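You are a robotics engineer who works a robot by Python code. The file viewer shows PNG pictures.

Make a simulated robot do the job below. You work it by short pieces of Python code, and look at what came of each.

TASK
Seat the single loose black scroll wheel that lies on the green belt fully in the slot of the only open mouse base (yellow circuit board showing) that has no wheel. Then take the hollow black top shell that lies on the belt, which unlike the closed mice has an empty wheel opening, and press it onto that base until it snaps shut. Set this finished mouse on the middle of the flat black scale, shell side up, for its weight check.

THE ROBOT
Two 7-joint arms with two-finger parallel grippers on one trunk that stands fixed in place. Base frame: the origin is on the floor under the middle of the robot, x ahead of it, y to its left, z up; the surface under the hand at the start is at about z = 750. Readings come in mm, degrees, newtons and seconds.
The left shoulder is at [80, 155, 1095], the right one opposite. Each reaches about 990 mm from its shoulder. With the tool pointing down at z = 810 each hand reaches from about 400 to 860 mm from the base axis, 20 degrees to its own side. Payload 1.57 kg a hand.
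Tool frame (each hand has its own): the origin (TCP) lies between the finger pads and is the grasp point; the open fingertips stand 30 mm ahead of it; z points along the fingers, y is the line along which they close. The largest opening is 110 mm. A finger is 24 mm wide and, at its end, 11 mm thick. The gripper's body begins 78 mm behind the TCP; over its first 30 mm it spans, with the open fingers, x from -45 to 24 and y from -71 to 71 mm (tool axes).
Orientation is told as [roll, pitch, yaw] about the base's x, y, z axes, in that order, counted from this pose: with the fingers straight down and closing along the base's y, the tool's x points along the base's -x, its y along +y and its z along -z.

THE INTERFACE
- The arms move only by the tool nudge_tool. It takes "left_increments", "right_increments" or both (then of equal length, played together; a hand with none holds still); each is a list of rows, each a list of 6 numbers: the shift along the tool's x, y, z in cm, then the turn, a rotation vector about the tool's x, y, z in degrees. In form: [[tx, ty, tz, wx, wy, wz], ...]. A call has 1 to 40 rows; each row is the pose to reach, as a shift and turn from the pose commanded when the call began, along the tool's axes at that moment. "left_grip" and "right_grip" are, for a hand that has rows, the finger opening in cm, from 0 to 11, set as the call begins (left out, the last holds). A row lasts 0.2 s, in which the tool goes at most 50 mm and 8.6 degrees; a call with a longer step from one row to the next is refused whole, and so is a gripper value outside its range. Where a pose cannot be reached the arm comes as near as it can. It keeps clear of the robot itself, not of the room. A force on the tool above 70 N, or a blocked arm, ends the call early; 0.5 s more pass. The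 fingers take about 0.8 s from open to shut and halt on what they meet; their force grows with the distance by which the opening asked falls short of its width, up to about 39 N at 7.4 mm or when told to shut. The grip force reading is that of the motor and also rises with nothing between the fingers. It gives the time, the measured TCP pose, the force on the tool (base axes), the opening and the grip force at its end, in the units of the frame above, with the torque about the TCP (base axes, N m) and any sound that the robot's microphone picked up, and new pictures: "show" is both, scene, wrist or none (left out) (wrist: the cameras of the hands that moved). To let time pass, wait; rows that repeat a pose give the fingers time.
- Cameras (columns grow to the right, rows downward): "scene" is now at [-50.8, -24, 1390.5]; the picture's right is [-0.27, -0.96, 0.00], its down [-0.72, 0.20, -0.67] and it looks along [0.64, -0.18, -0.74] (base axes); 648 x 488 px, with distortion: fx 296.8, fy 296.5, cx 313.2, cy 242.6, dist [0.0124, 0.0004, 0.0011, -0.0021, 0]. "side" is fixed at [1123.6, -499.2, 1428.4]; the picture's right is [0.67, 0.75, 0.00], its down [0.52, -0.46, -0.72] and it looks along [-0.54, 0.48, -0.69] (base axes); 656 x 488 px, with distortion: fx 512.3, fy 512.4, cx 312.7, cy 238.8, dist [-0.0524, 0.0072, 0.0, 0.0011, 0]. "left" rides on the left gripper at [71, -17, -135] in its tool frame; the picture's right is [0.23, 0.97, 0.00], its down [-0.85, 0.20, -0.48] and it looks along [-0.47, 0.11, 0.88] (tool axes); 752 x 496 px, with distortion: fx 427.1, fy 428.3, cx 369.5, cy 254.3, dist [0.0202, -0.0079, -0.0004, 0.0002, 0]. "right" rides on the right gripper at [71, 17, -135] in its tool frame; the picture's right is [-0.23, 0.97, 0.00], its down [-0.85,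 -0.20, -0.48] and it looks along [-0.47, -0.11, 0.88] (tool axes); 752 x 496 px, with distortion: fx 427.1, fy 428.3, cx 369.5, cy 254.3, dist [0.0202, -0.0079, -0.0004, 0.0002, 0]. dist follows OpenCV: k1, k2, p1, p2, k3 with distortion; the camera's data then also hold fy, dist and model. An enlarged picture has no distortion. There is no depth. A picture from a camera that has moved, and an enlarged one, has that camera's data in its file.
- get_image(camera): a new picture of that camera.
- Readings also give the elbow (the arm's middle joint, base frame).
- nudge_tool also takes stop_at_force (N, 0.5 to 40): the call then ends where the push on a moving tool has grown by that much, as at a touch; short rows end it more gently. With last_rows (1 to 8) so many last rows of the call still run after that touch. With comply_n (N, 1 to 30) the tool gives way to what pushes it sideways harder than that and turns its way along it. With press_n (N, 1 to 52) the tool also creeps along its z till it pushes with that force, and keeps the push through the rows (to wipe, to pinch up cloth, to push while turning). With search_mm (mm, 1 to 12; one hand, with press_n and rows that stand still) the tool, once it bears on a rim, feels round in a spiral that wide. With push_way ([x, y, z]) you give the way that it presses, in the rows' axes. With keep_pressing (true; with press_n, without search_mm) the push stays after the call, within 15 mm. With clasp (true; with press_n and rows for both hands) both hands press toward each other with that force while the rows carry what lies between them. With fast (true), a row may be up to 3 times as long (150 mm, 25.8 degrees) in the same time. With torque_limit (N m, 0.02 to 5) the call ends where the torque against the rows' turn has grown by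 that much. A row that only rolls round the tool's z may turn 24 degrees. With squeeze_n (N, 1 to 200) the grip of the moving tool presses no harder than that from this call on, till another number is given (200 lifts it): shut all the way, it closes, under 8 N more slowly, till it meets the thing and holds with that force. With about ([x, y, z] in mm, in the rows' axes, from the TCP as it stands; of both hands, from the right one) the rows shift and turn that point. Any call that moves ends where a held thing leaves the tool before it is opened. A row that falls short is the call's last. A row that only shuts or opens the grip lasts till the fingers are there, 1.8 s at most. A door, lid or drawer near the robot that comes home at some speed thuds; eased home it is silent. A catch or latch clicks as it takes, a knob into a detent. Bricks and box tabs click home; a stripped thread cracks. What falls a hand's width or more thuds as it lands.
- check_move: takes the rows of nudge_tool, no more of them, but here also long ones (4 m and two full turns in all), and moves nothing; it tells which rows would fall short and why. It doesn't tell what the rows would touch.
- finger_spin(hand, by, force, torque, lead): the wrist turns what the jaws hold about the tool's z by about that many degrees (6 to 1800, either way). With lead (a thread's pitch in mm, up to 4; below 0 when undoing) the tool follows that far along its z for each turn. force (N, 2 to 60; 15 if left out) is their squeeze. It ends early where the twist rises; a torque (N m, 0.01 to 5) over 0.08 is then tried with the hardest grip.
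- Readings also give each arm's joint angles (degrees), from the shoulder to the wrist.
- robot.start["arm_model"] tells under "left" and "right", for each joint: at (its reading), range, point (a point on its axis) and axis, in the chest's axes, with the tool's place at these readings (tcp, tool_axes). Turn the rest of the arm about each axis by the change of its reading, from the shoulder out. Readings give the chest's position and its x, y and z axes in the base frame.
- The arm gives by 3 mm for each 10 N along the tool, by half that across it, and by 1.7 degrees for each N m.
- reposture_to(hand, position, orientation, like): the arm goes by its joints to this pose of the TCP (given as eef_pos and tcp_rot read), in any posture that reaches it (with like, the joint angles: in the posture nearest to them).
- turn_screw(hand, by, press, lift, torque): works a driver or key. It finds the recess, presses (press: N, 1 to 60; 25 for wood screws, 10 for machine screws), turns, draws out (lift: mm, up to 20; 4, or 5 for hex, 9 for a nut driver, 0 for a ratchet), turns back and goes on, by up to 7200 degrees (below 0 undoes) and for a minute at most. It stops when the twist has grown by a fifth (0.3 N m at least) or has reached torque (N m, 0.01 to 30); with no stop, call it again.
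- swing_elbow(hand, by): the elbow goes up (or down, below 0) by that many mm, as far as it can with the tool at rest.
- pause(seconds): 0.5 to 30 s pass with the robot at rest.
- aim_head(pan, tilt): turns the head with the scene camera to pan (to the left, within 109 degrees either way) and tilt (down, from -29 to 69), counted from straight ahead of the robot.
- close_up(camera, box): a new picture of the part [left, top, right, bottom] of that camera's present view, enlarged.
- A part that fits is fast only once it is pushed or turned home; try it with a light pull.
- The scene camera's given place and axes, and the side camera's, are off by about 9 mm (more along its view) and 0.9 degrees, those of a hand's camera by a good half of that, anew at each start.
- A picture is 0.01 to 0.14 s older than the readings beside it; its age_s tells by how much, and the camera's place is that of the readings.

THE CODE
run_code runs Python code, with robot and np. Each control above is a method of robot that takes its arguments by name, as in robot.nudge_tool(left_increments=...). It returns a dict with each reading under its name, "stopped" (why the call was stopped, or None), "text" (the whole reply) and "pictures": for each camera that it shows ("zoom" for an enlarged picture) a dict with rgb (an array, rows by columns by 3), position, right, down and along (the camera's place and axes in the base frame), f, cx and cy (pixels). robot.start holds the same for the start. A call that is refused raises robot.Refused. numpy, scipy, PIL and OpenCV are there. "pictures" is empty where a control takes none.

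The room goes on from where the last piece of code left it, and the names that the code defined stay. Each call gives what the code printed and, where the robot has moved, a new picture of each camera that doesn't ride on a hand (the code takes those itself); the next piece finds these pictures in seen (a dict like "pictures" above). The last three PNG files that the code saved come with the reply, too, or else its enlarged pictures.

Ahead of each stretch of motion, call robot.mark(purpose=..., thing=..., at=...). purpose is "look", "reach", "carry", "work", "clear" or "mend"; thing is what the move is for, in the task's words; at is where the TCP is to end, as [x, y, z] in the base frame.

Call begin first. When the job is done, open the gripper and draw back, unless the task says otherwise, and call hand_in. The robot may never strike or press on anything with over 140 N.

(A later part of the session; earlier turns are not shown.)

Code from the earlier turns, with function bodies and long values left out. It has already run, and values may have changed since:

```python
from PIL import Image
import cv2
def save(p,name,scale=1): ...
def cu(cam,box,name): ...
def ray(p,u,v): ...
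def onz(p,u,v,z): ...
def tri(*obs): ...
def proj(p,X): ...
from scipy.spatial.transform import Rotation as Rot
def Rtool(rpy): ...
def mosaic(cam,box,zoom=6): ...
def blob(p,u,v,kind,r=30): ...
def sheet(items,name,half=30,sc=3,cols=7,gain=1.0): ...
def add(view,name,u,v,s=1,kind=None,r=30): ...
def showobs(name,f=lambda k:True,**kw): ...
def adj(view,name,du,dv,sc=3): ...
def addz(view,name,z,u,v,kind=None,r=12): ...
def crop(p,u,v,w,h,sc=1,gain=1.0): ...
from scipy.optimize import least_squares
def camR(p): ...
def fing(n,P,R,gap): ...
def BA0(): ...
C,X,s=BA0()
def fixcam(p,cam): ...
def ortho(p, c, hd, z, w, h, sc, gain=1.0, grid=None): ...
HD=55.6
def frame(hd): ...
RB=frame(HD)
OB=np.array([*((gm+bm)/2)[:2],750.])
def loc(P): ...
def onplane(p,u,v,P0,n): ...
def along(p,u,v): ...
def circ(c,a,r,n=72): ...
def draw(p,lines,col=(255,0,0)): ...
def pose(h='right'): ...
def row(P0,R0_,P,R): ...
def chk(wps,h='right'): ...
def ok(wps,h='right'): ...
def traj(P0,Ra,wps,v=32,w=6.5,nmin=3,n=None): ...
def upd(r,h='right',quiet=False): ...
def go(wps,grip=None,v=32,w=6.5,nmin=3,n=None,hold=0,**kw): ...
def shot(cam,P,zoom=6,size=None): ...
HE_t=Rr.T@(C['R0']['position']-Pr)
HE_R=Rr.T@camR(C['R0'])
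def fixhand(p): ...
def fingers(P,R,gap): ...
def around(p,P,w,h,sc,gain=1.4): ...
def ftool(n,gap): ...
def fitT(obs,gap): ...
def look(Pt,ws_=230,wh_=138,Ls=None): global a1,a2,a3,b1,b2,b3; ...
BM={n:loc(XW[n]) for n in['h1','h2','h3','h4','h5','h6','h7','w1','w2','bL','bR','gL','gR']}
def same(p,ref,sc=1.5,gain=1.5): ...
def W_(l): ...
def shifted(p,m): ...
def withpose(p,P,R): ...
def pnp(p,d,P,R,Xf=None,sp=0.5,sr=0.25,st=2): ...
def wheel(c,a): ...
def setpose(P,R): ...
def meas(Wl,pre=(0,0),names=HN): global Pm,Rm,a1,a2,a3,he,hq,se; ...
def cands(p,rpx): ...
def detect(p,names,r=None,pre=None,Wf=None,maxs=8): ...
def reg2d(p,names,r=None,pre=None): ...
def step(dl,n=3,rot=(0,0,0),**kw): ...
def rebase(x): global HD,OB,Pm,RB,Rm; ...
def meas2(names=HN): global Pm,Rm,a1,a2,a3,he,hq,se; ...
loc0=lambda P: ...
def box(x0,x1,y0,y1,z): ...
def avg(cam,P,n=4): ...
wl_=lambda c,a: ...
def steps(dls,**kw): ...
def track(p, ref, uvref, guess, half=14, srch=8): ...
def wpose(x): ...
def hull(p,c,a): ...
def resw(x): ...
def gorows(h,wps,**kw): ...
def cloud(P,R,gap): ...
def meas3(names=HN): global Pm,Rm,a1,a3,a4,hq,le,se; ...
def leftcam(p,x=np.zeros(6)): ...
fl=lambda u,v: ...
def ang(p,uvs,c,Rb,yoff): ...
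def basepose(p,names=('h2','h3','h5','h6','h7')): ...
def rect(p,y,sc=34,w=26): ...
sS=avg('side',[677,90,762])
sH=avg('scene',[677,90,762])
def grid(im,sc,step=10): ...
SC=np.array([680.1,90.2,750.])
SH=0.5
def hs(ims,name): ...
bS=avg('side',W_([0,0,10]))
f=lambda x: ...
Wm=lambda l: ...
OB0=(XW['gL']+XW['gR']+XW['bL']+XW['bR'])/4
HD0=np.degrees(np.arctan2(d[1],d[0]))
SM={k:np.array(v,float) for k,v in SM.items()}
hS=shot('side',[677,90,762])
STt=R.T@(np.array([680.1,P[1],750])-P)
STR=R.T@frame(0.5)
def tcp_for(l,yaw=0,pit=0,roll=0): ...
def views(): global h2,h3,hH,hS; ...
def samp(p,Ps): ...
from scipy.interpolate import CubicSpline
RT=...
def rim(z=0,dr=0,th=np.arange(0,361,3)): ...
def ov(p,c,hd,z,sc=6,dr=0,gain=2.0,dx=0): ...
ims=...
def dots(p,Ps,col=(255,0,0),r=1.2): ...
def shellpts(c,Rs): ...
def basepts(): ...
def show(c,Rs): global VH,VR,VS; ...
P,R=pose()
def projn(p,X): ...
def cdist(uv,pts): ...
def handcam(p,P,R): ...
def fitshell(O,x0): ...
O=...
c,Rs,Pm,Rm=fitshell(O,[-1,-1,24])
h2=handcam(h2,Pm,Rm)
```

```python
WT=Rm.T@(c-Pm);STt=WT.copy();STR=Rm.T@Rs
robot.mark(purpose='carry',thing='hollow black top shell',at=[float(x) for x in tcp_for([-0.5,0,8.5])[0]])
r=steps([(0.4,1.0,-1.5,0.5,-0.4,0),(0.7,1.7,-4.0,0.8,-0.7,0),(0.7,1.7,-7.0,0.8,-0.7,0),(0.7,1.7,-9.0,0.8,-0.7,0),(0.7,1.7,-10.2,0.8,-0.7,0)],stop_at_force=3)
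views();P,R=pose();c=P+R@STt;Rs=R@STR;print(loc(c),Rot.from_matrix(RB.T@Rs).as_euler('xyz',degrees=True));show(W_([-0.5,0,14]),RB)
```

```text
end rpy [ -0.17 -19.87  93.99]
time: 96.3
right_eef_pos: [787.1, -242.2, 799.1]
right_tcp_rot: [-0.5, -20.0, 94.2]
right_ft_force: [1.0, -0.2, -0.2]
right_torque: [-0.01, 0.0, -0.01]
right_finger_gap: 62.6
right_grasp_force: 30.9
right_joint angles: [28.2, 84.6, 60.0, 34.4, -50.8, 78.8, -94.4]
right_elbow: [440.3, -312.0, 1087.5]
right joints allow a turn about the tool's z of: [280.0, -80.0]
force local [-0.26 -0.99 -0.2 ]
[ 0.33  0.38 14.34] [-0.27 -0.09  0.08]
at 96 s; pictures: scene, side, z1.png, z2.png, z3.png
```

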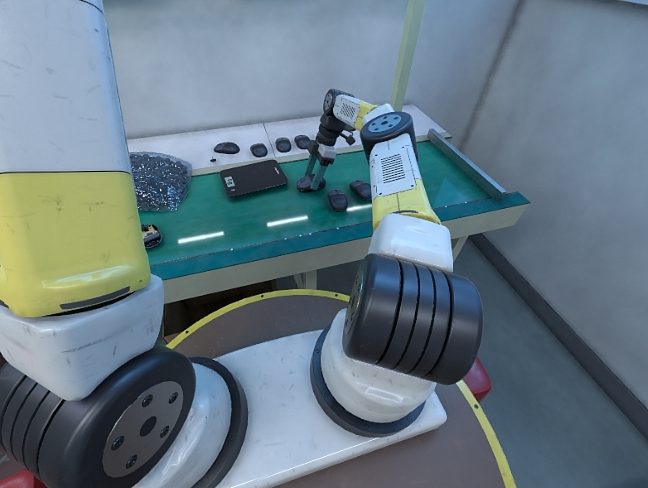

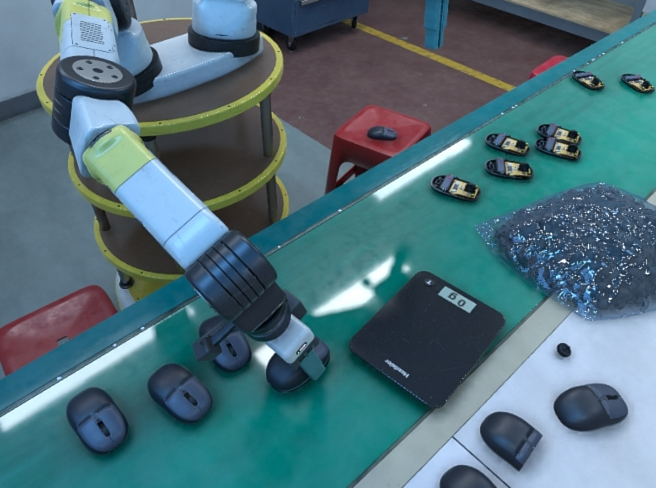

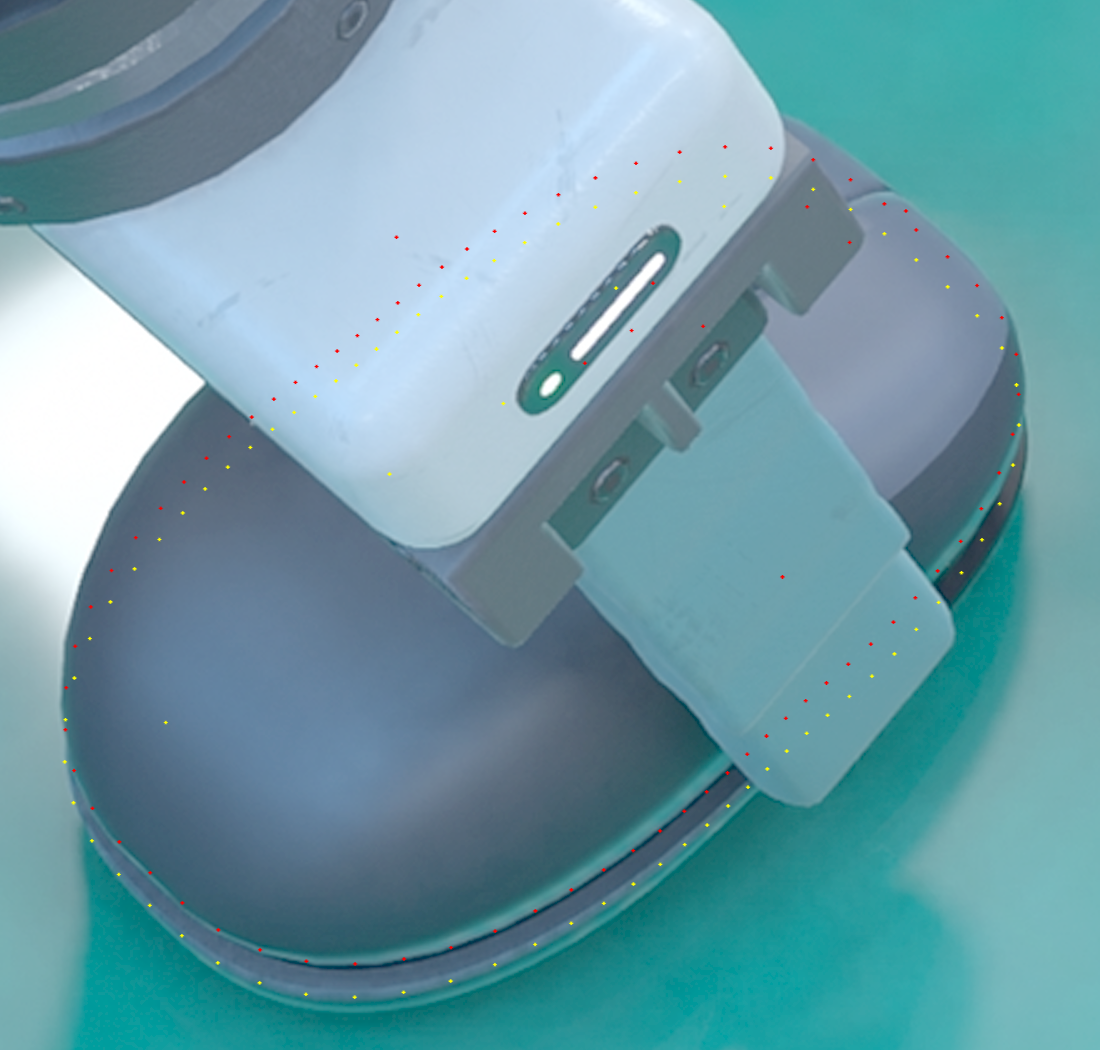

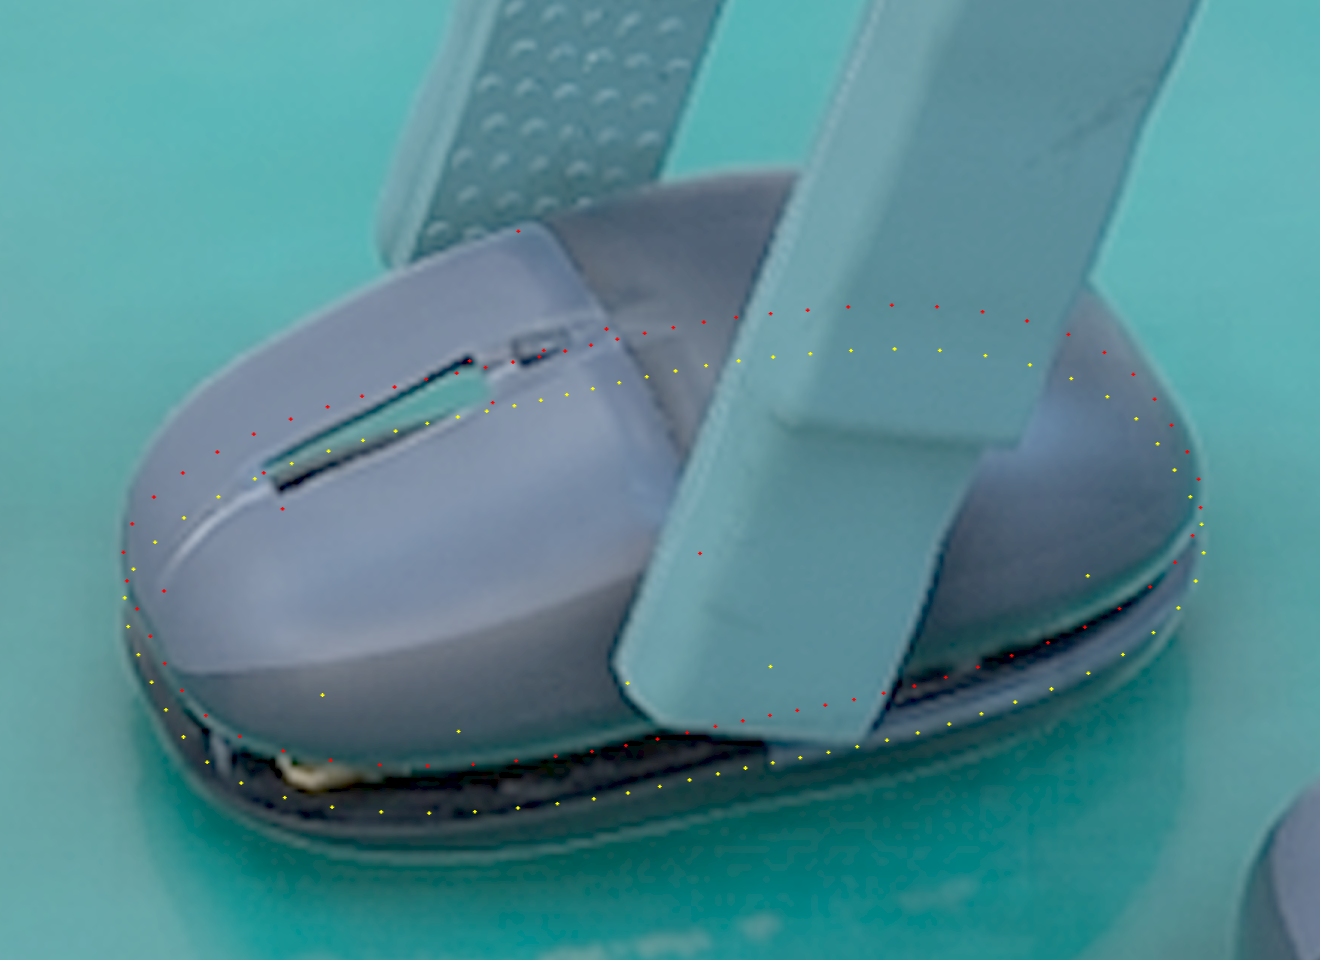

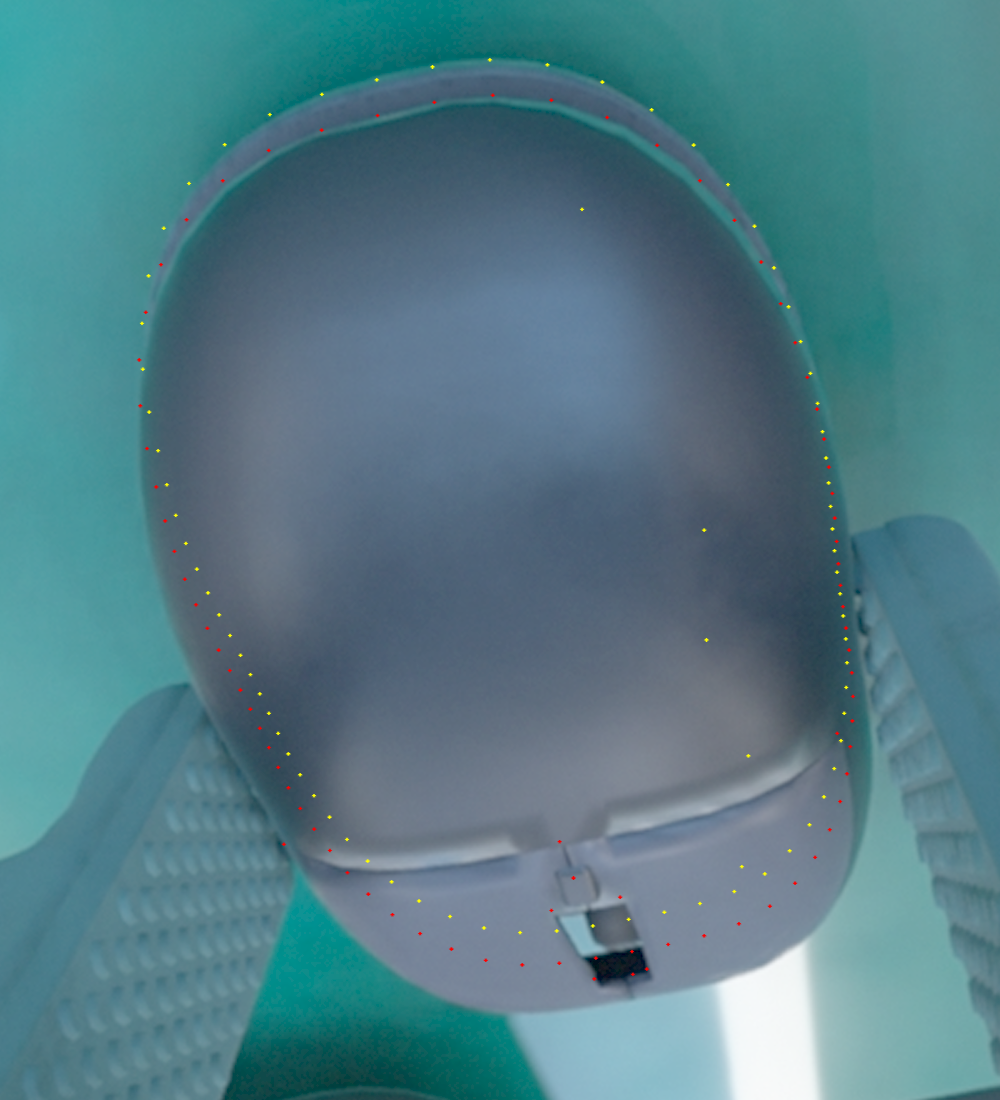

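```python
Pm,Rm=tcp_for([-0.5,0.2,14.6]);setpose(Pm,Rm)
r=steps([(0,-0.1,-1.2),(0,-0.2,-2.4),(0,-0.2,-3.4),(0,-0.2,-4.4),(0,-0.2,-5.4),(0,-0.2,-6.4),(0,-0.2,-7.4),(0,-0.2,-8.2)],stop_at_force=4)
views();P,R=pose();c=P+R@STt;Rs=R@STR;print(loc(c),Rot.from_matrix(RB.T@Rs).as_euler('xyz',degrees=True));show(W_([-0.5,0,8.5]),RB)
```

```text
end rpy [ -0.21 -19.91  94.03]
time: 98.1
right_eef_pos: [788.3, -243.2, 796.1]
right_tcp_rot: [-0.4, -20.0, 94.2]
right_ft_force: [-0.3, -0.5, 1.2]
right_torque: [0.03, 0.01, -0.02]
right_finger_gap: 62.6
right_grasp_force: 30.7
right_joint angles: [28.0, 85.0, 59.8, 33.9, -50.6, 78.7, -94.8]
right_elbow: [441.9, -309.2, 1081.5]
right joints allow a turn about the tool's z of: [280.0, -80.0]
stopped in row 6 (right hand): the force on the tool changed by as much as was asked; the commanded pose now lies on the row's line, as far along as the tool got
force local [-0.48  0.33  1.2 ]
[-0.74 -0.7  11.34] [-0.18 -0.09  0.11]
at 98 s; pictures: scene, side, z1.png, z2.png, z3.png
```

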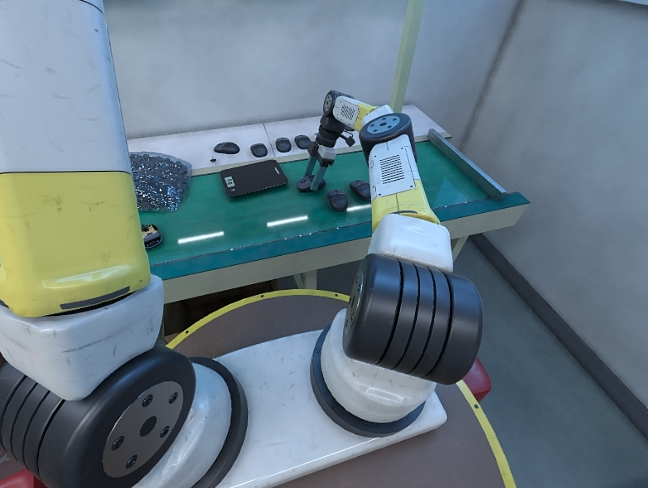

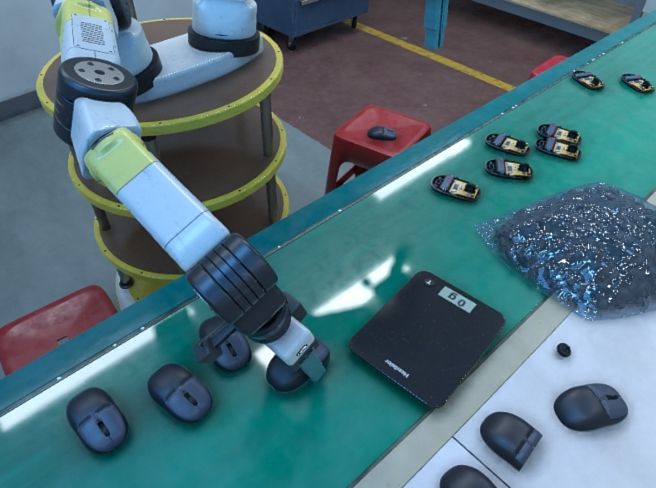

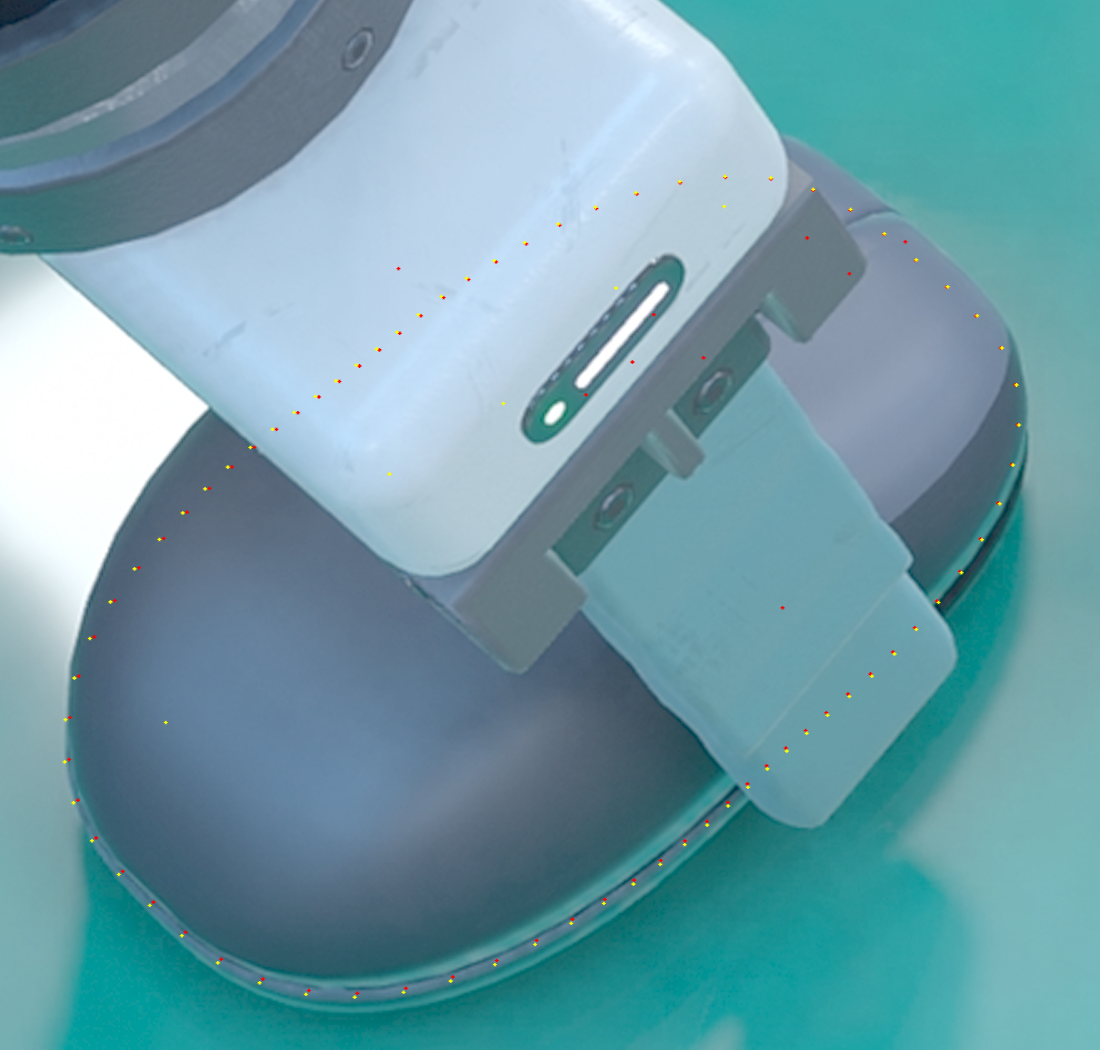

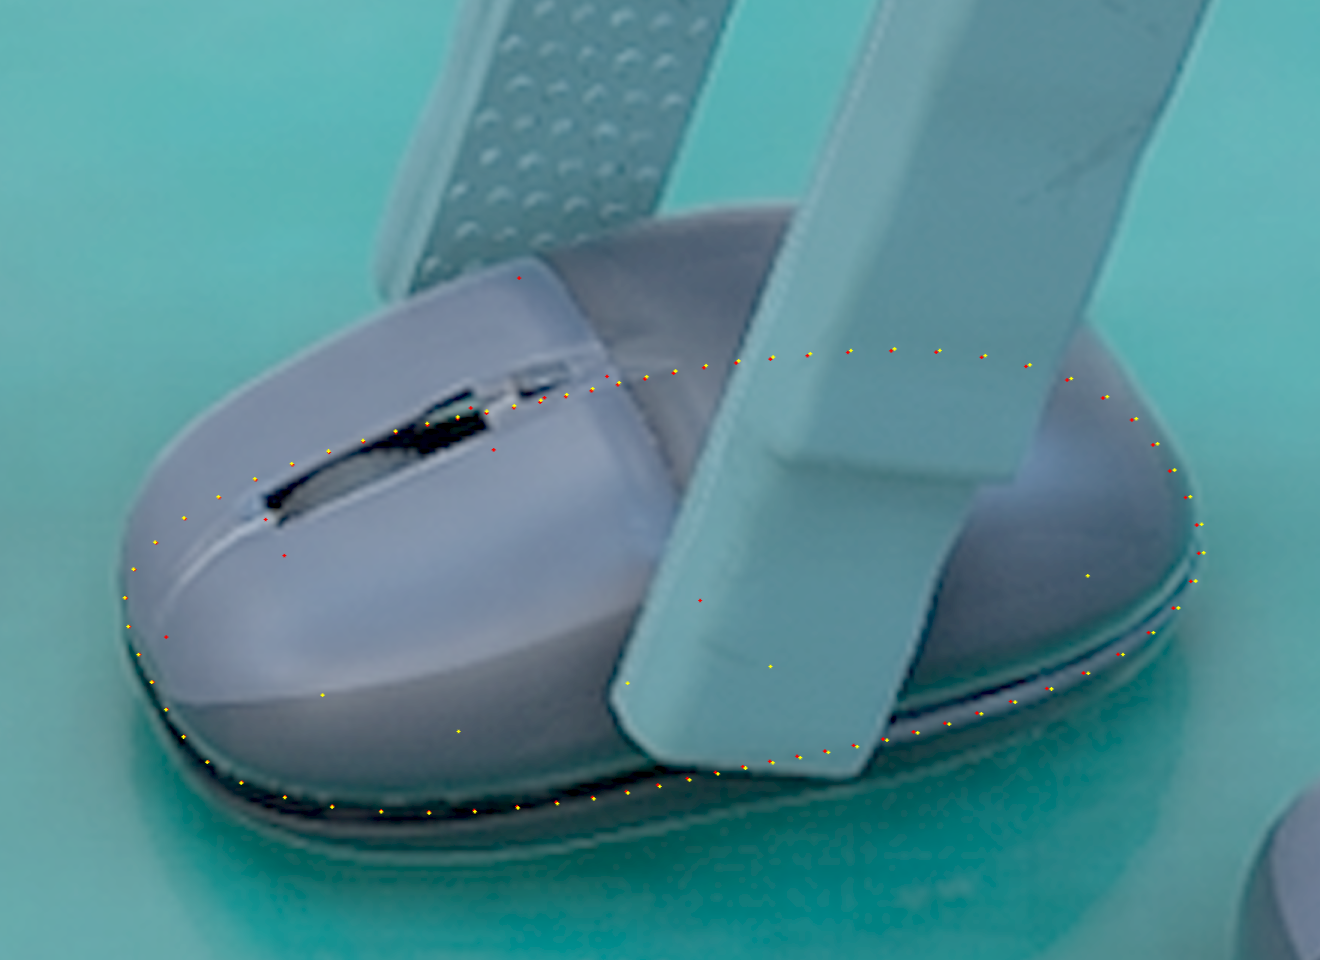

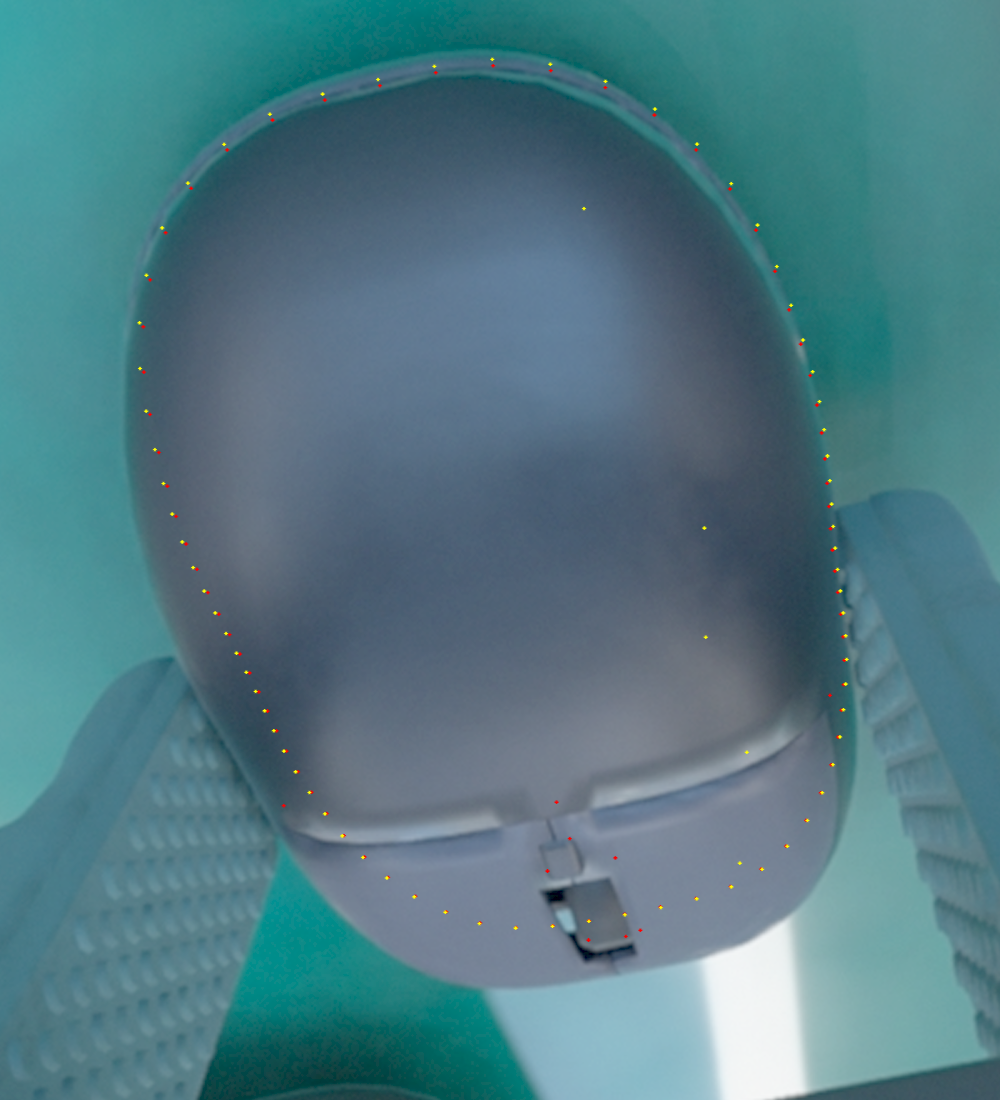

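```python
P,R=pose();way=R.T@(RB@np.array([0.06,0,-1.0]));way/=np.linalg.norm(way)
robot.mark(purpose='work',thing='hollow black top shell',at=[float(x) for x in P+[0,0,-2.5]])
r=upd(robot.nudge_tool(right_increments=[[0,0,0,0,0,0]]*6,press_n=24,push_way=[float(x) for x in way]))
views();P,R=pose();c=P+R@STt;Rs=R@STR;print(loc(c),Rot.from_matrix(RB.T@Rs).as_euler('xyz',degrees=True));show(W_([-0.5,0,8.5]),RB)
```

```text
time: 99.6
right_eef_pos: [787.3, -242.7, 793.2]
right_tcp_rot: [-0.7, -20.0, 94.3]
right_ft_force: [-5.2, -0.5, 23.3]
right_mean force: [-5.14, -0.34, 18.72]
right_torque: [-0.03, -0.01, 0.04]
right_finger_gap: 62.6
right_grasp_force: 30.3
right_joint angles: [27.4, 85.6, 59.6, 32.4, -50.4, 78.8, -95.5]
right_elbow: [446.1, -305.2, 1080.7]
right joints allow a turn about the tool's z of: [280.0, -70.0]
heard: snap
[-0.18  0.09  8.44] [-0.46 -0.09  0.11]
at 100 s; pictures: scene, side, z1.png, z2.png, z3.png
```

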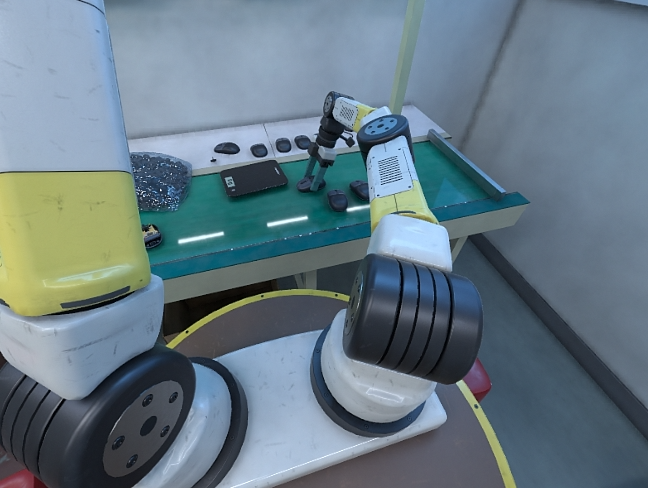

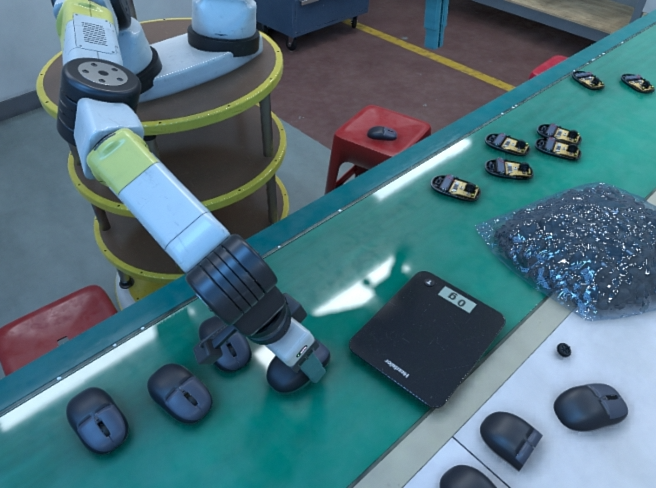

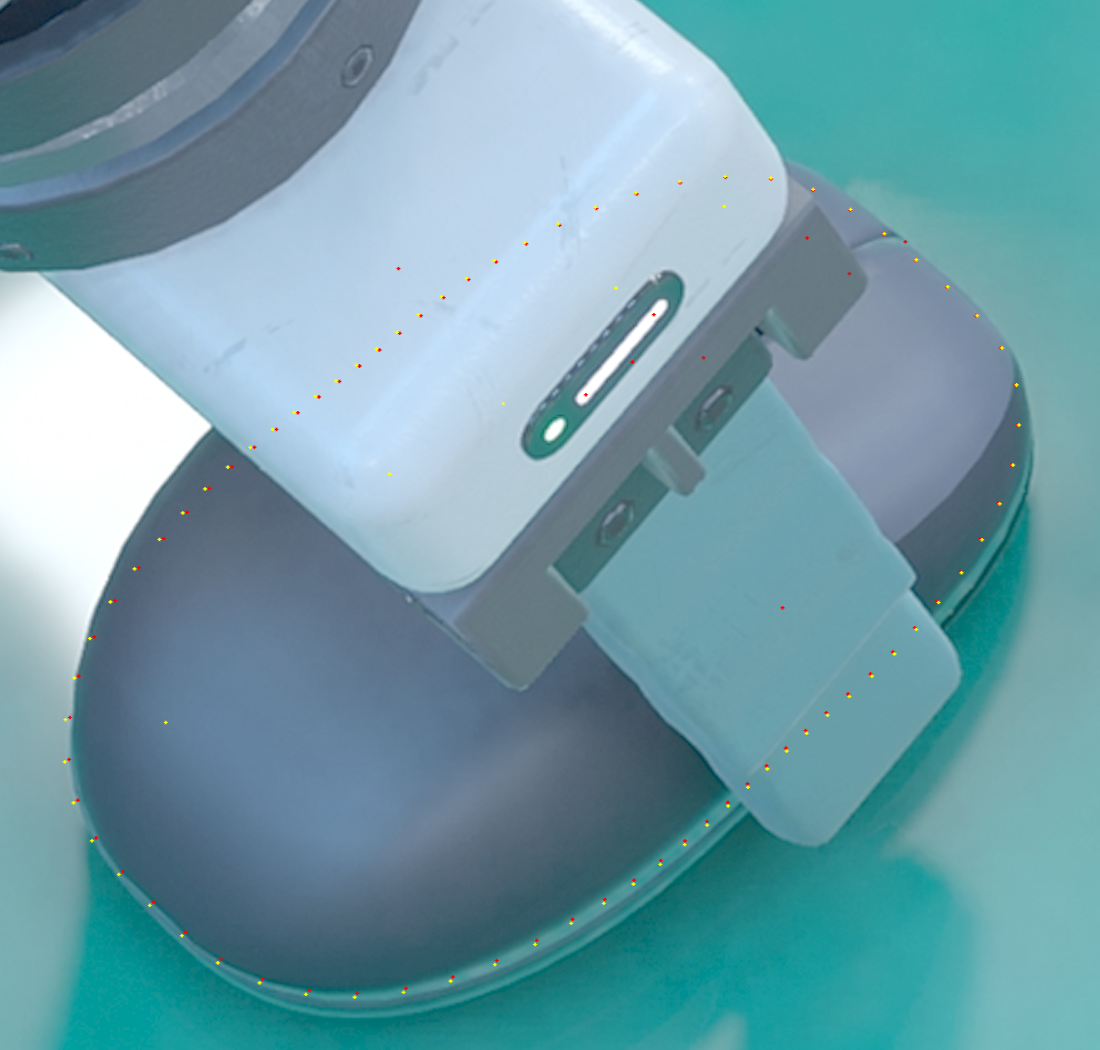

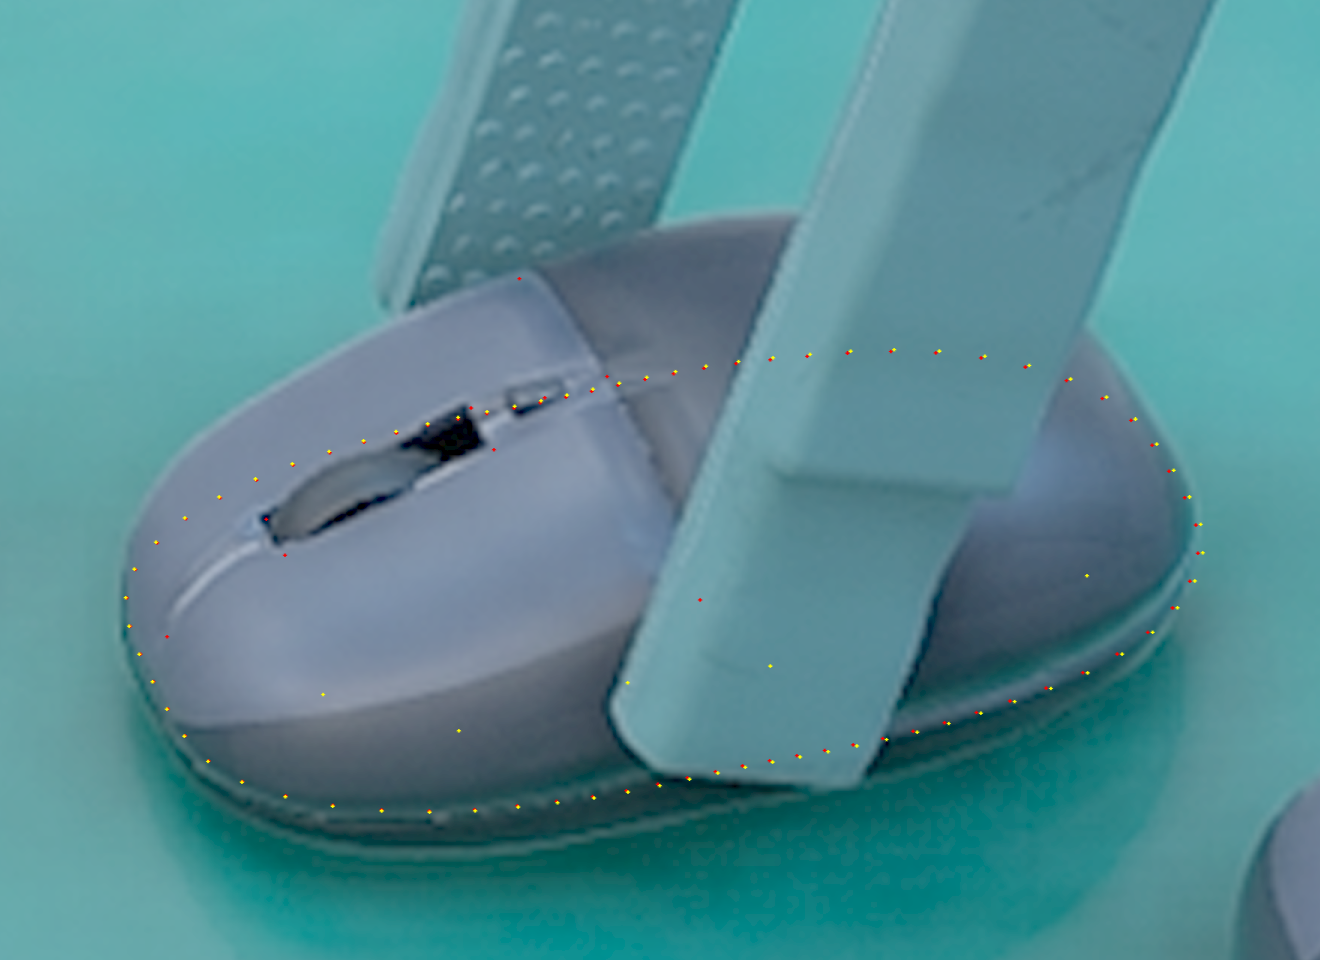

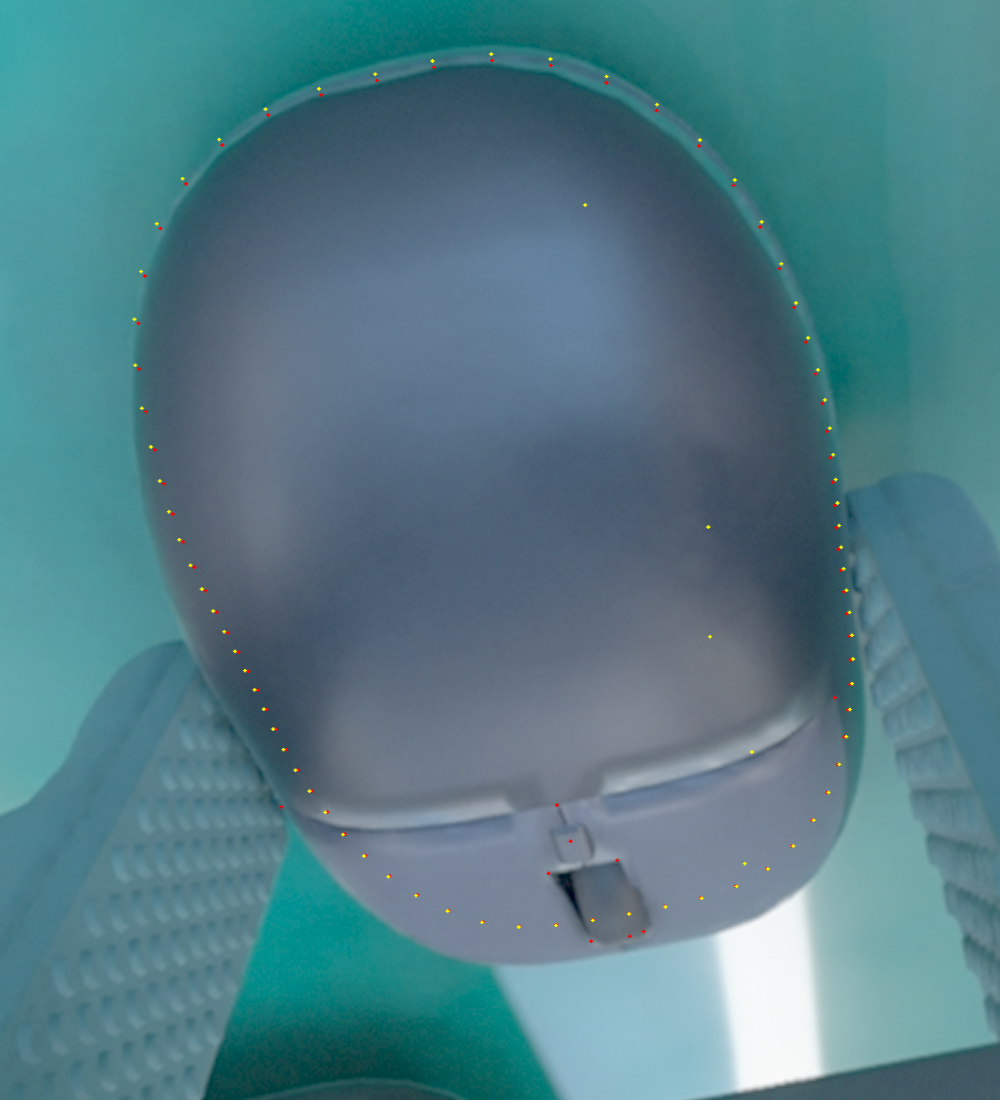

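```python
sc_=shot('side',[883,-48.6,767.6],zoom=3);sch=shot('scene',[883,-48.6,767.6])
Pz=pose()[0].copy()
robot.mark(purpose='work',thing='finished mouse',at=[float(x) for x in Pz+[0,0,12]])
r=go([(Pz+[0,0,14],pose()[1])],n=4)
views();P,R=pose();c=P+R@STt;print(loc(c))
hs([grid(ortho(p,[883,-48.6],7,767.6,260,220,2.7,1.8),2.7) for p in(sc_,sch)],'z3.png')
```

```text
time: 101.1
right_eef_pos: [787.3, -241.1, 795.4]
right_tcp_rot: [-0.5, -20.0, 94.2]
right_ft_force: [-0.2, -0.4, 0.3]
right_torque: [0.01, -0.02, 0.0]
right_finger_gap: 62.6
right_grasp_force: 30.2
right_joint angles: [27.7, 85.0, 59.3, 33.7, -50.2, 78.7, -94.9]
right_elbow: [442.2, -307.2, 1085.9]
right joints allow a turn about the tool's z of: [280.0, -80.0]
[ 1.42  0.11 10.64]
at 101 s; pictures: scene, side, z1.png, z2.png, z3.png
```

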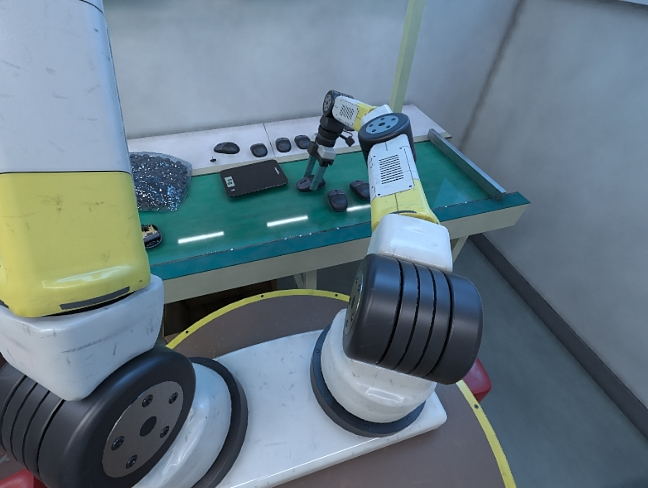

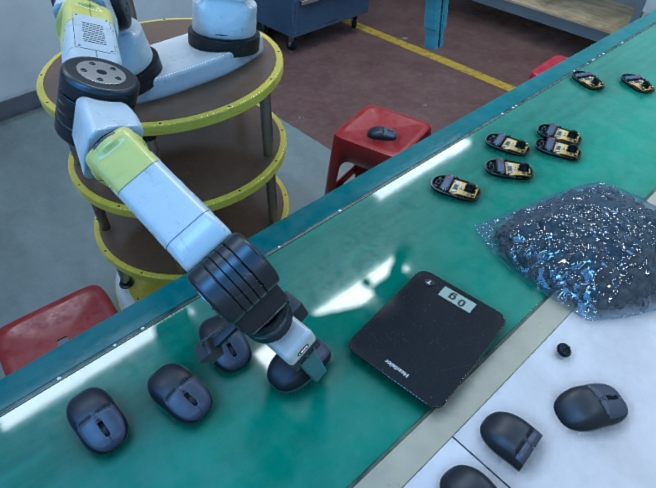

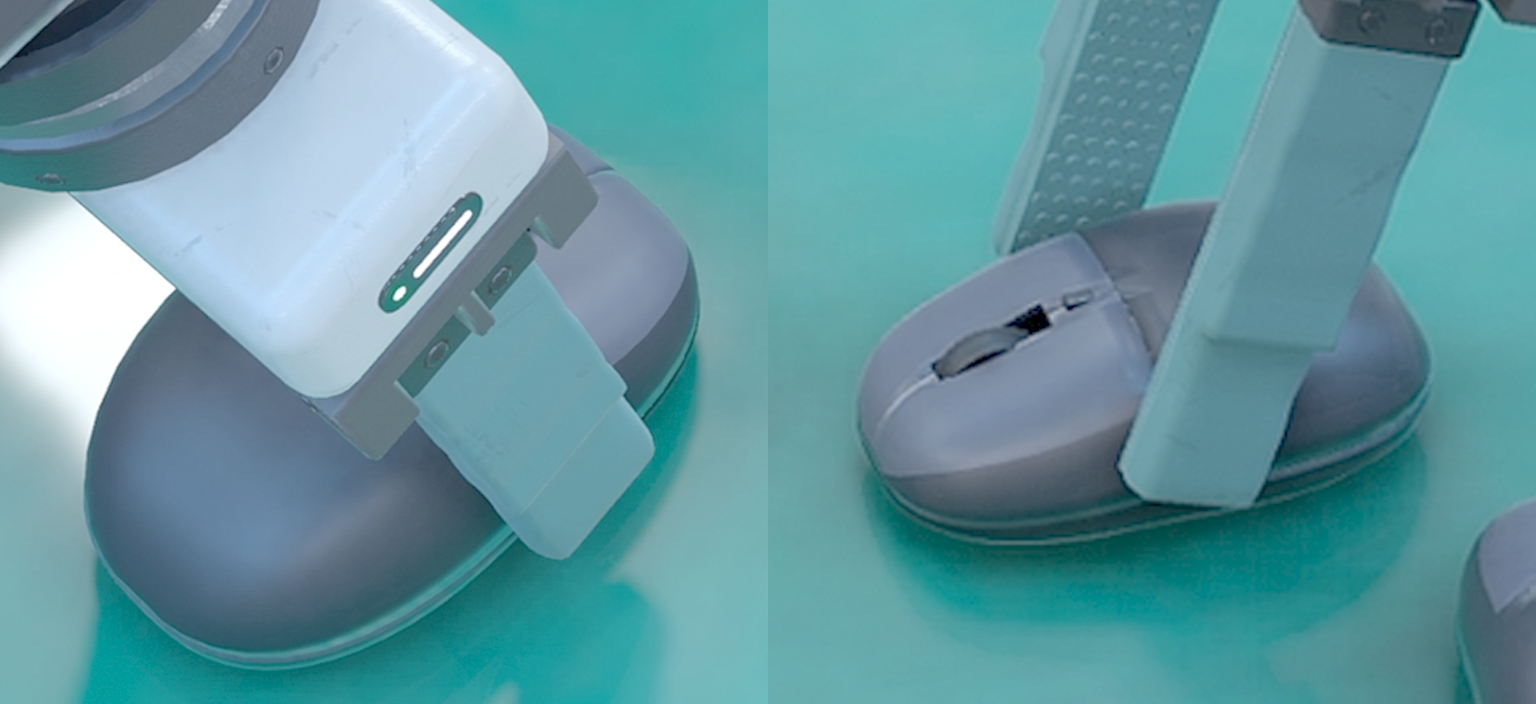

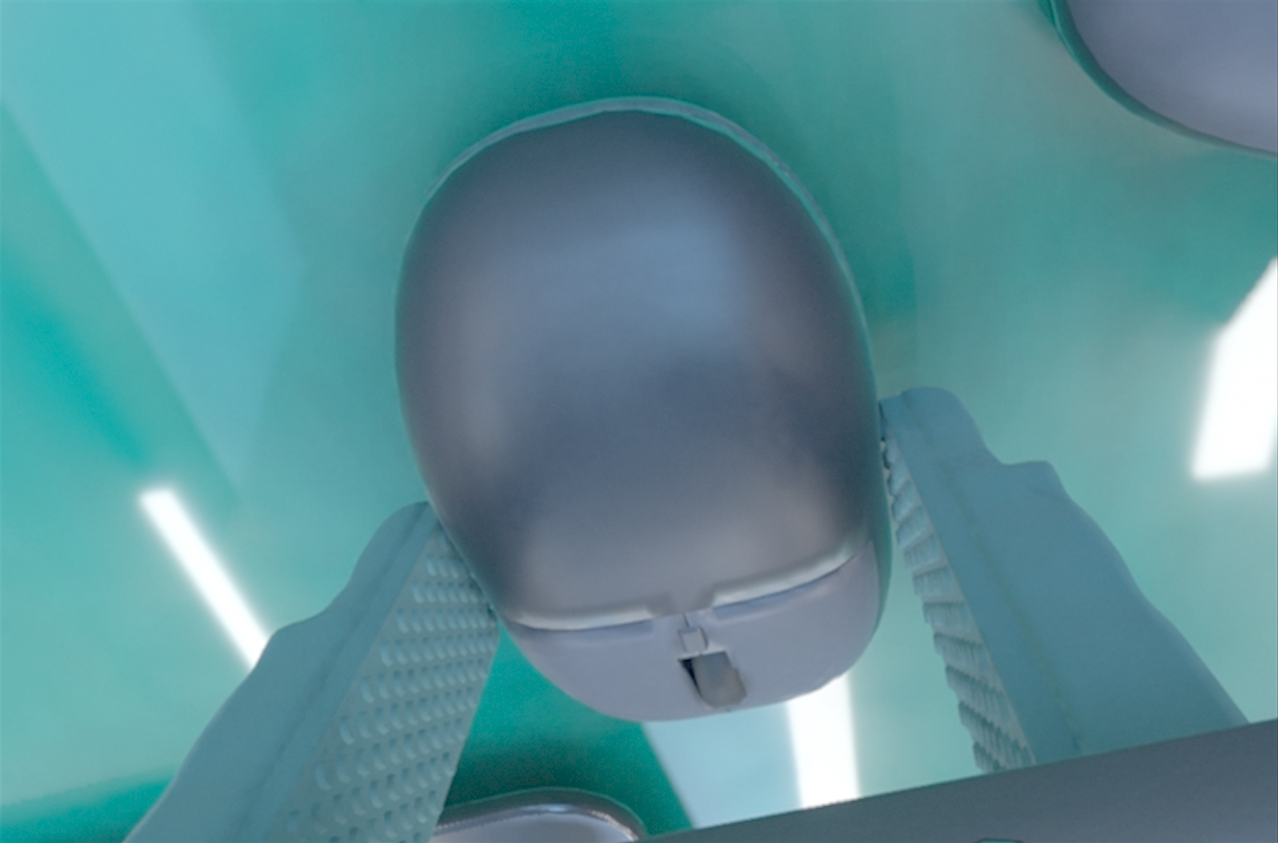

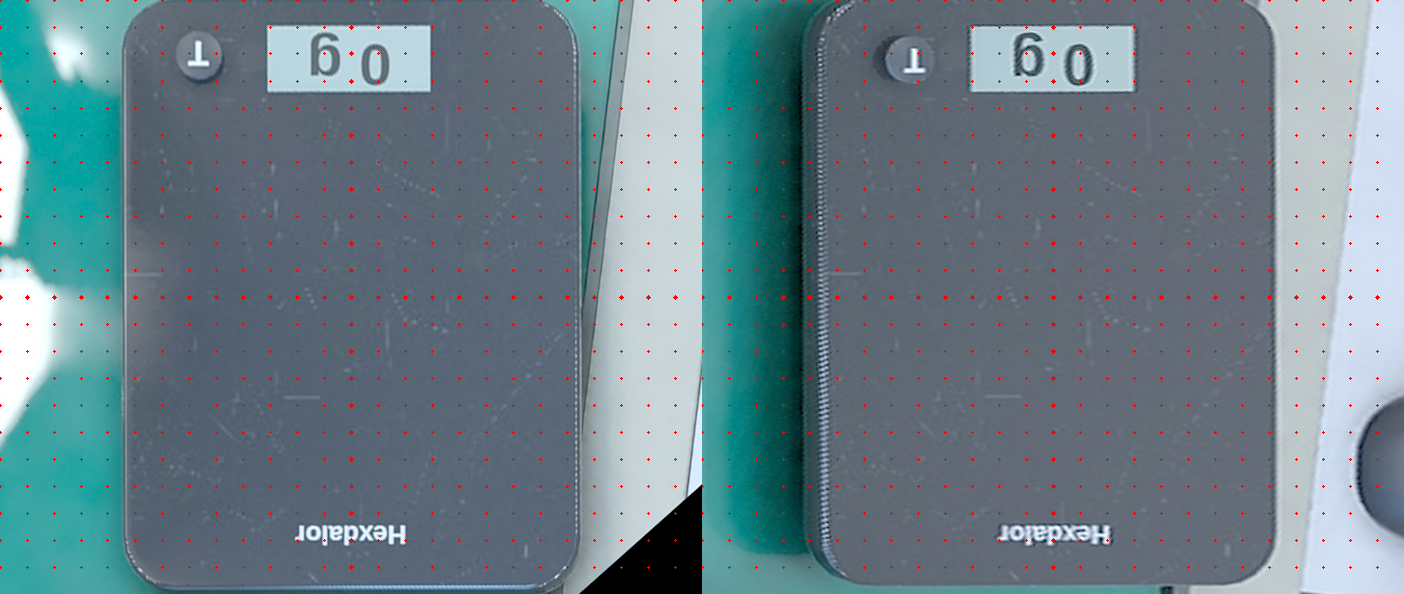

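```python
P,R=pose()
Rf=frame(7-HD)@R;F=np.array([882.3,-48,767.6+8.8])-Rf@STt;print(F)
robot.mark(purpose='carry',thing='finished mouse',at=[float(x) for x in F])
r=go([(P+[0,3,36],frame(-2)@R),((826,-140,852),frame((7-HD)/2)@R),(F+[-7,-8,27],frame(3)@Rf),(F+[0,0,5],Rf)],v=32,w=7.0)
if r is not None and not r['stopped']:
    P,R=pose()
    rows=[[float(x) for x in row(P,R,P+[0,0,-d],R)] for d in(2,3.5,5,6,7,8)]
    r=upd(robot.nudge_tool(right_increments=rows,stop_at_force=2.5))
def sviews():
    global fS,fH
    fS=shot('side',[883,-35,780],zoom=3.5);fH=shot('scene',[883,-35,780])
    hs([crop(fS,328,244,560,480,1.4,1.8)['rgb'],crop(fH,324,244,500,480,1.4,1.8)['rgb']],'z1.png')
sviews();save(robot.get_image(camera='right')['pictures']['right'],'z2.png')
```

```text
[877.64 -48.08 811.16]
time: 106.3
right_eef_pos: [875.5, -48.4, 817.3]
right_tcp_rot: [-0.5, -20.1, 7.9]
right_ft_force: [-0.1, 0.6, -0.6]
right_torque: [0.01, -0.03, 0.0]
right_finger_gap: 62.5
right_grasp_force: 29.7
right_joint angles: [4.4, 78.0, 34.7, 43.4, -54.6, 50.7, 20.4]
right_elbow: [472.5, -172.0, 1142.3]
right joints allow a turn about the tool's z of: [160.0, -190.0]
time: 107.9
right_eef_pos: [876.5, -48.4, 811.9]
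right_tcp_rot: [-0.6, -20.0, 7.9]
right_ft_force: [-1.2, 0.0, 2.1]
right_torque: [-0.06, 0.04, -0.01]
right_finger_gap: 62.5
right_grasp_force: 30.5
right_joint angles: [4.2, 78.8, 34.6, 42.4, -54.4, 50.7, 20.0]
right_elbow: [471.4, -169.1, 1137.2]
right joints allow a turn about the tool's z of: [160.0, -190.0]
stopped in row 6 (right hand): the force on the tool changed by as much as was asked; the commanded pose now lies on the row's line, as far along as the tool got
at 108 s; pictures: scene, side, z1.png, z2.png
```

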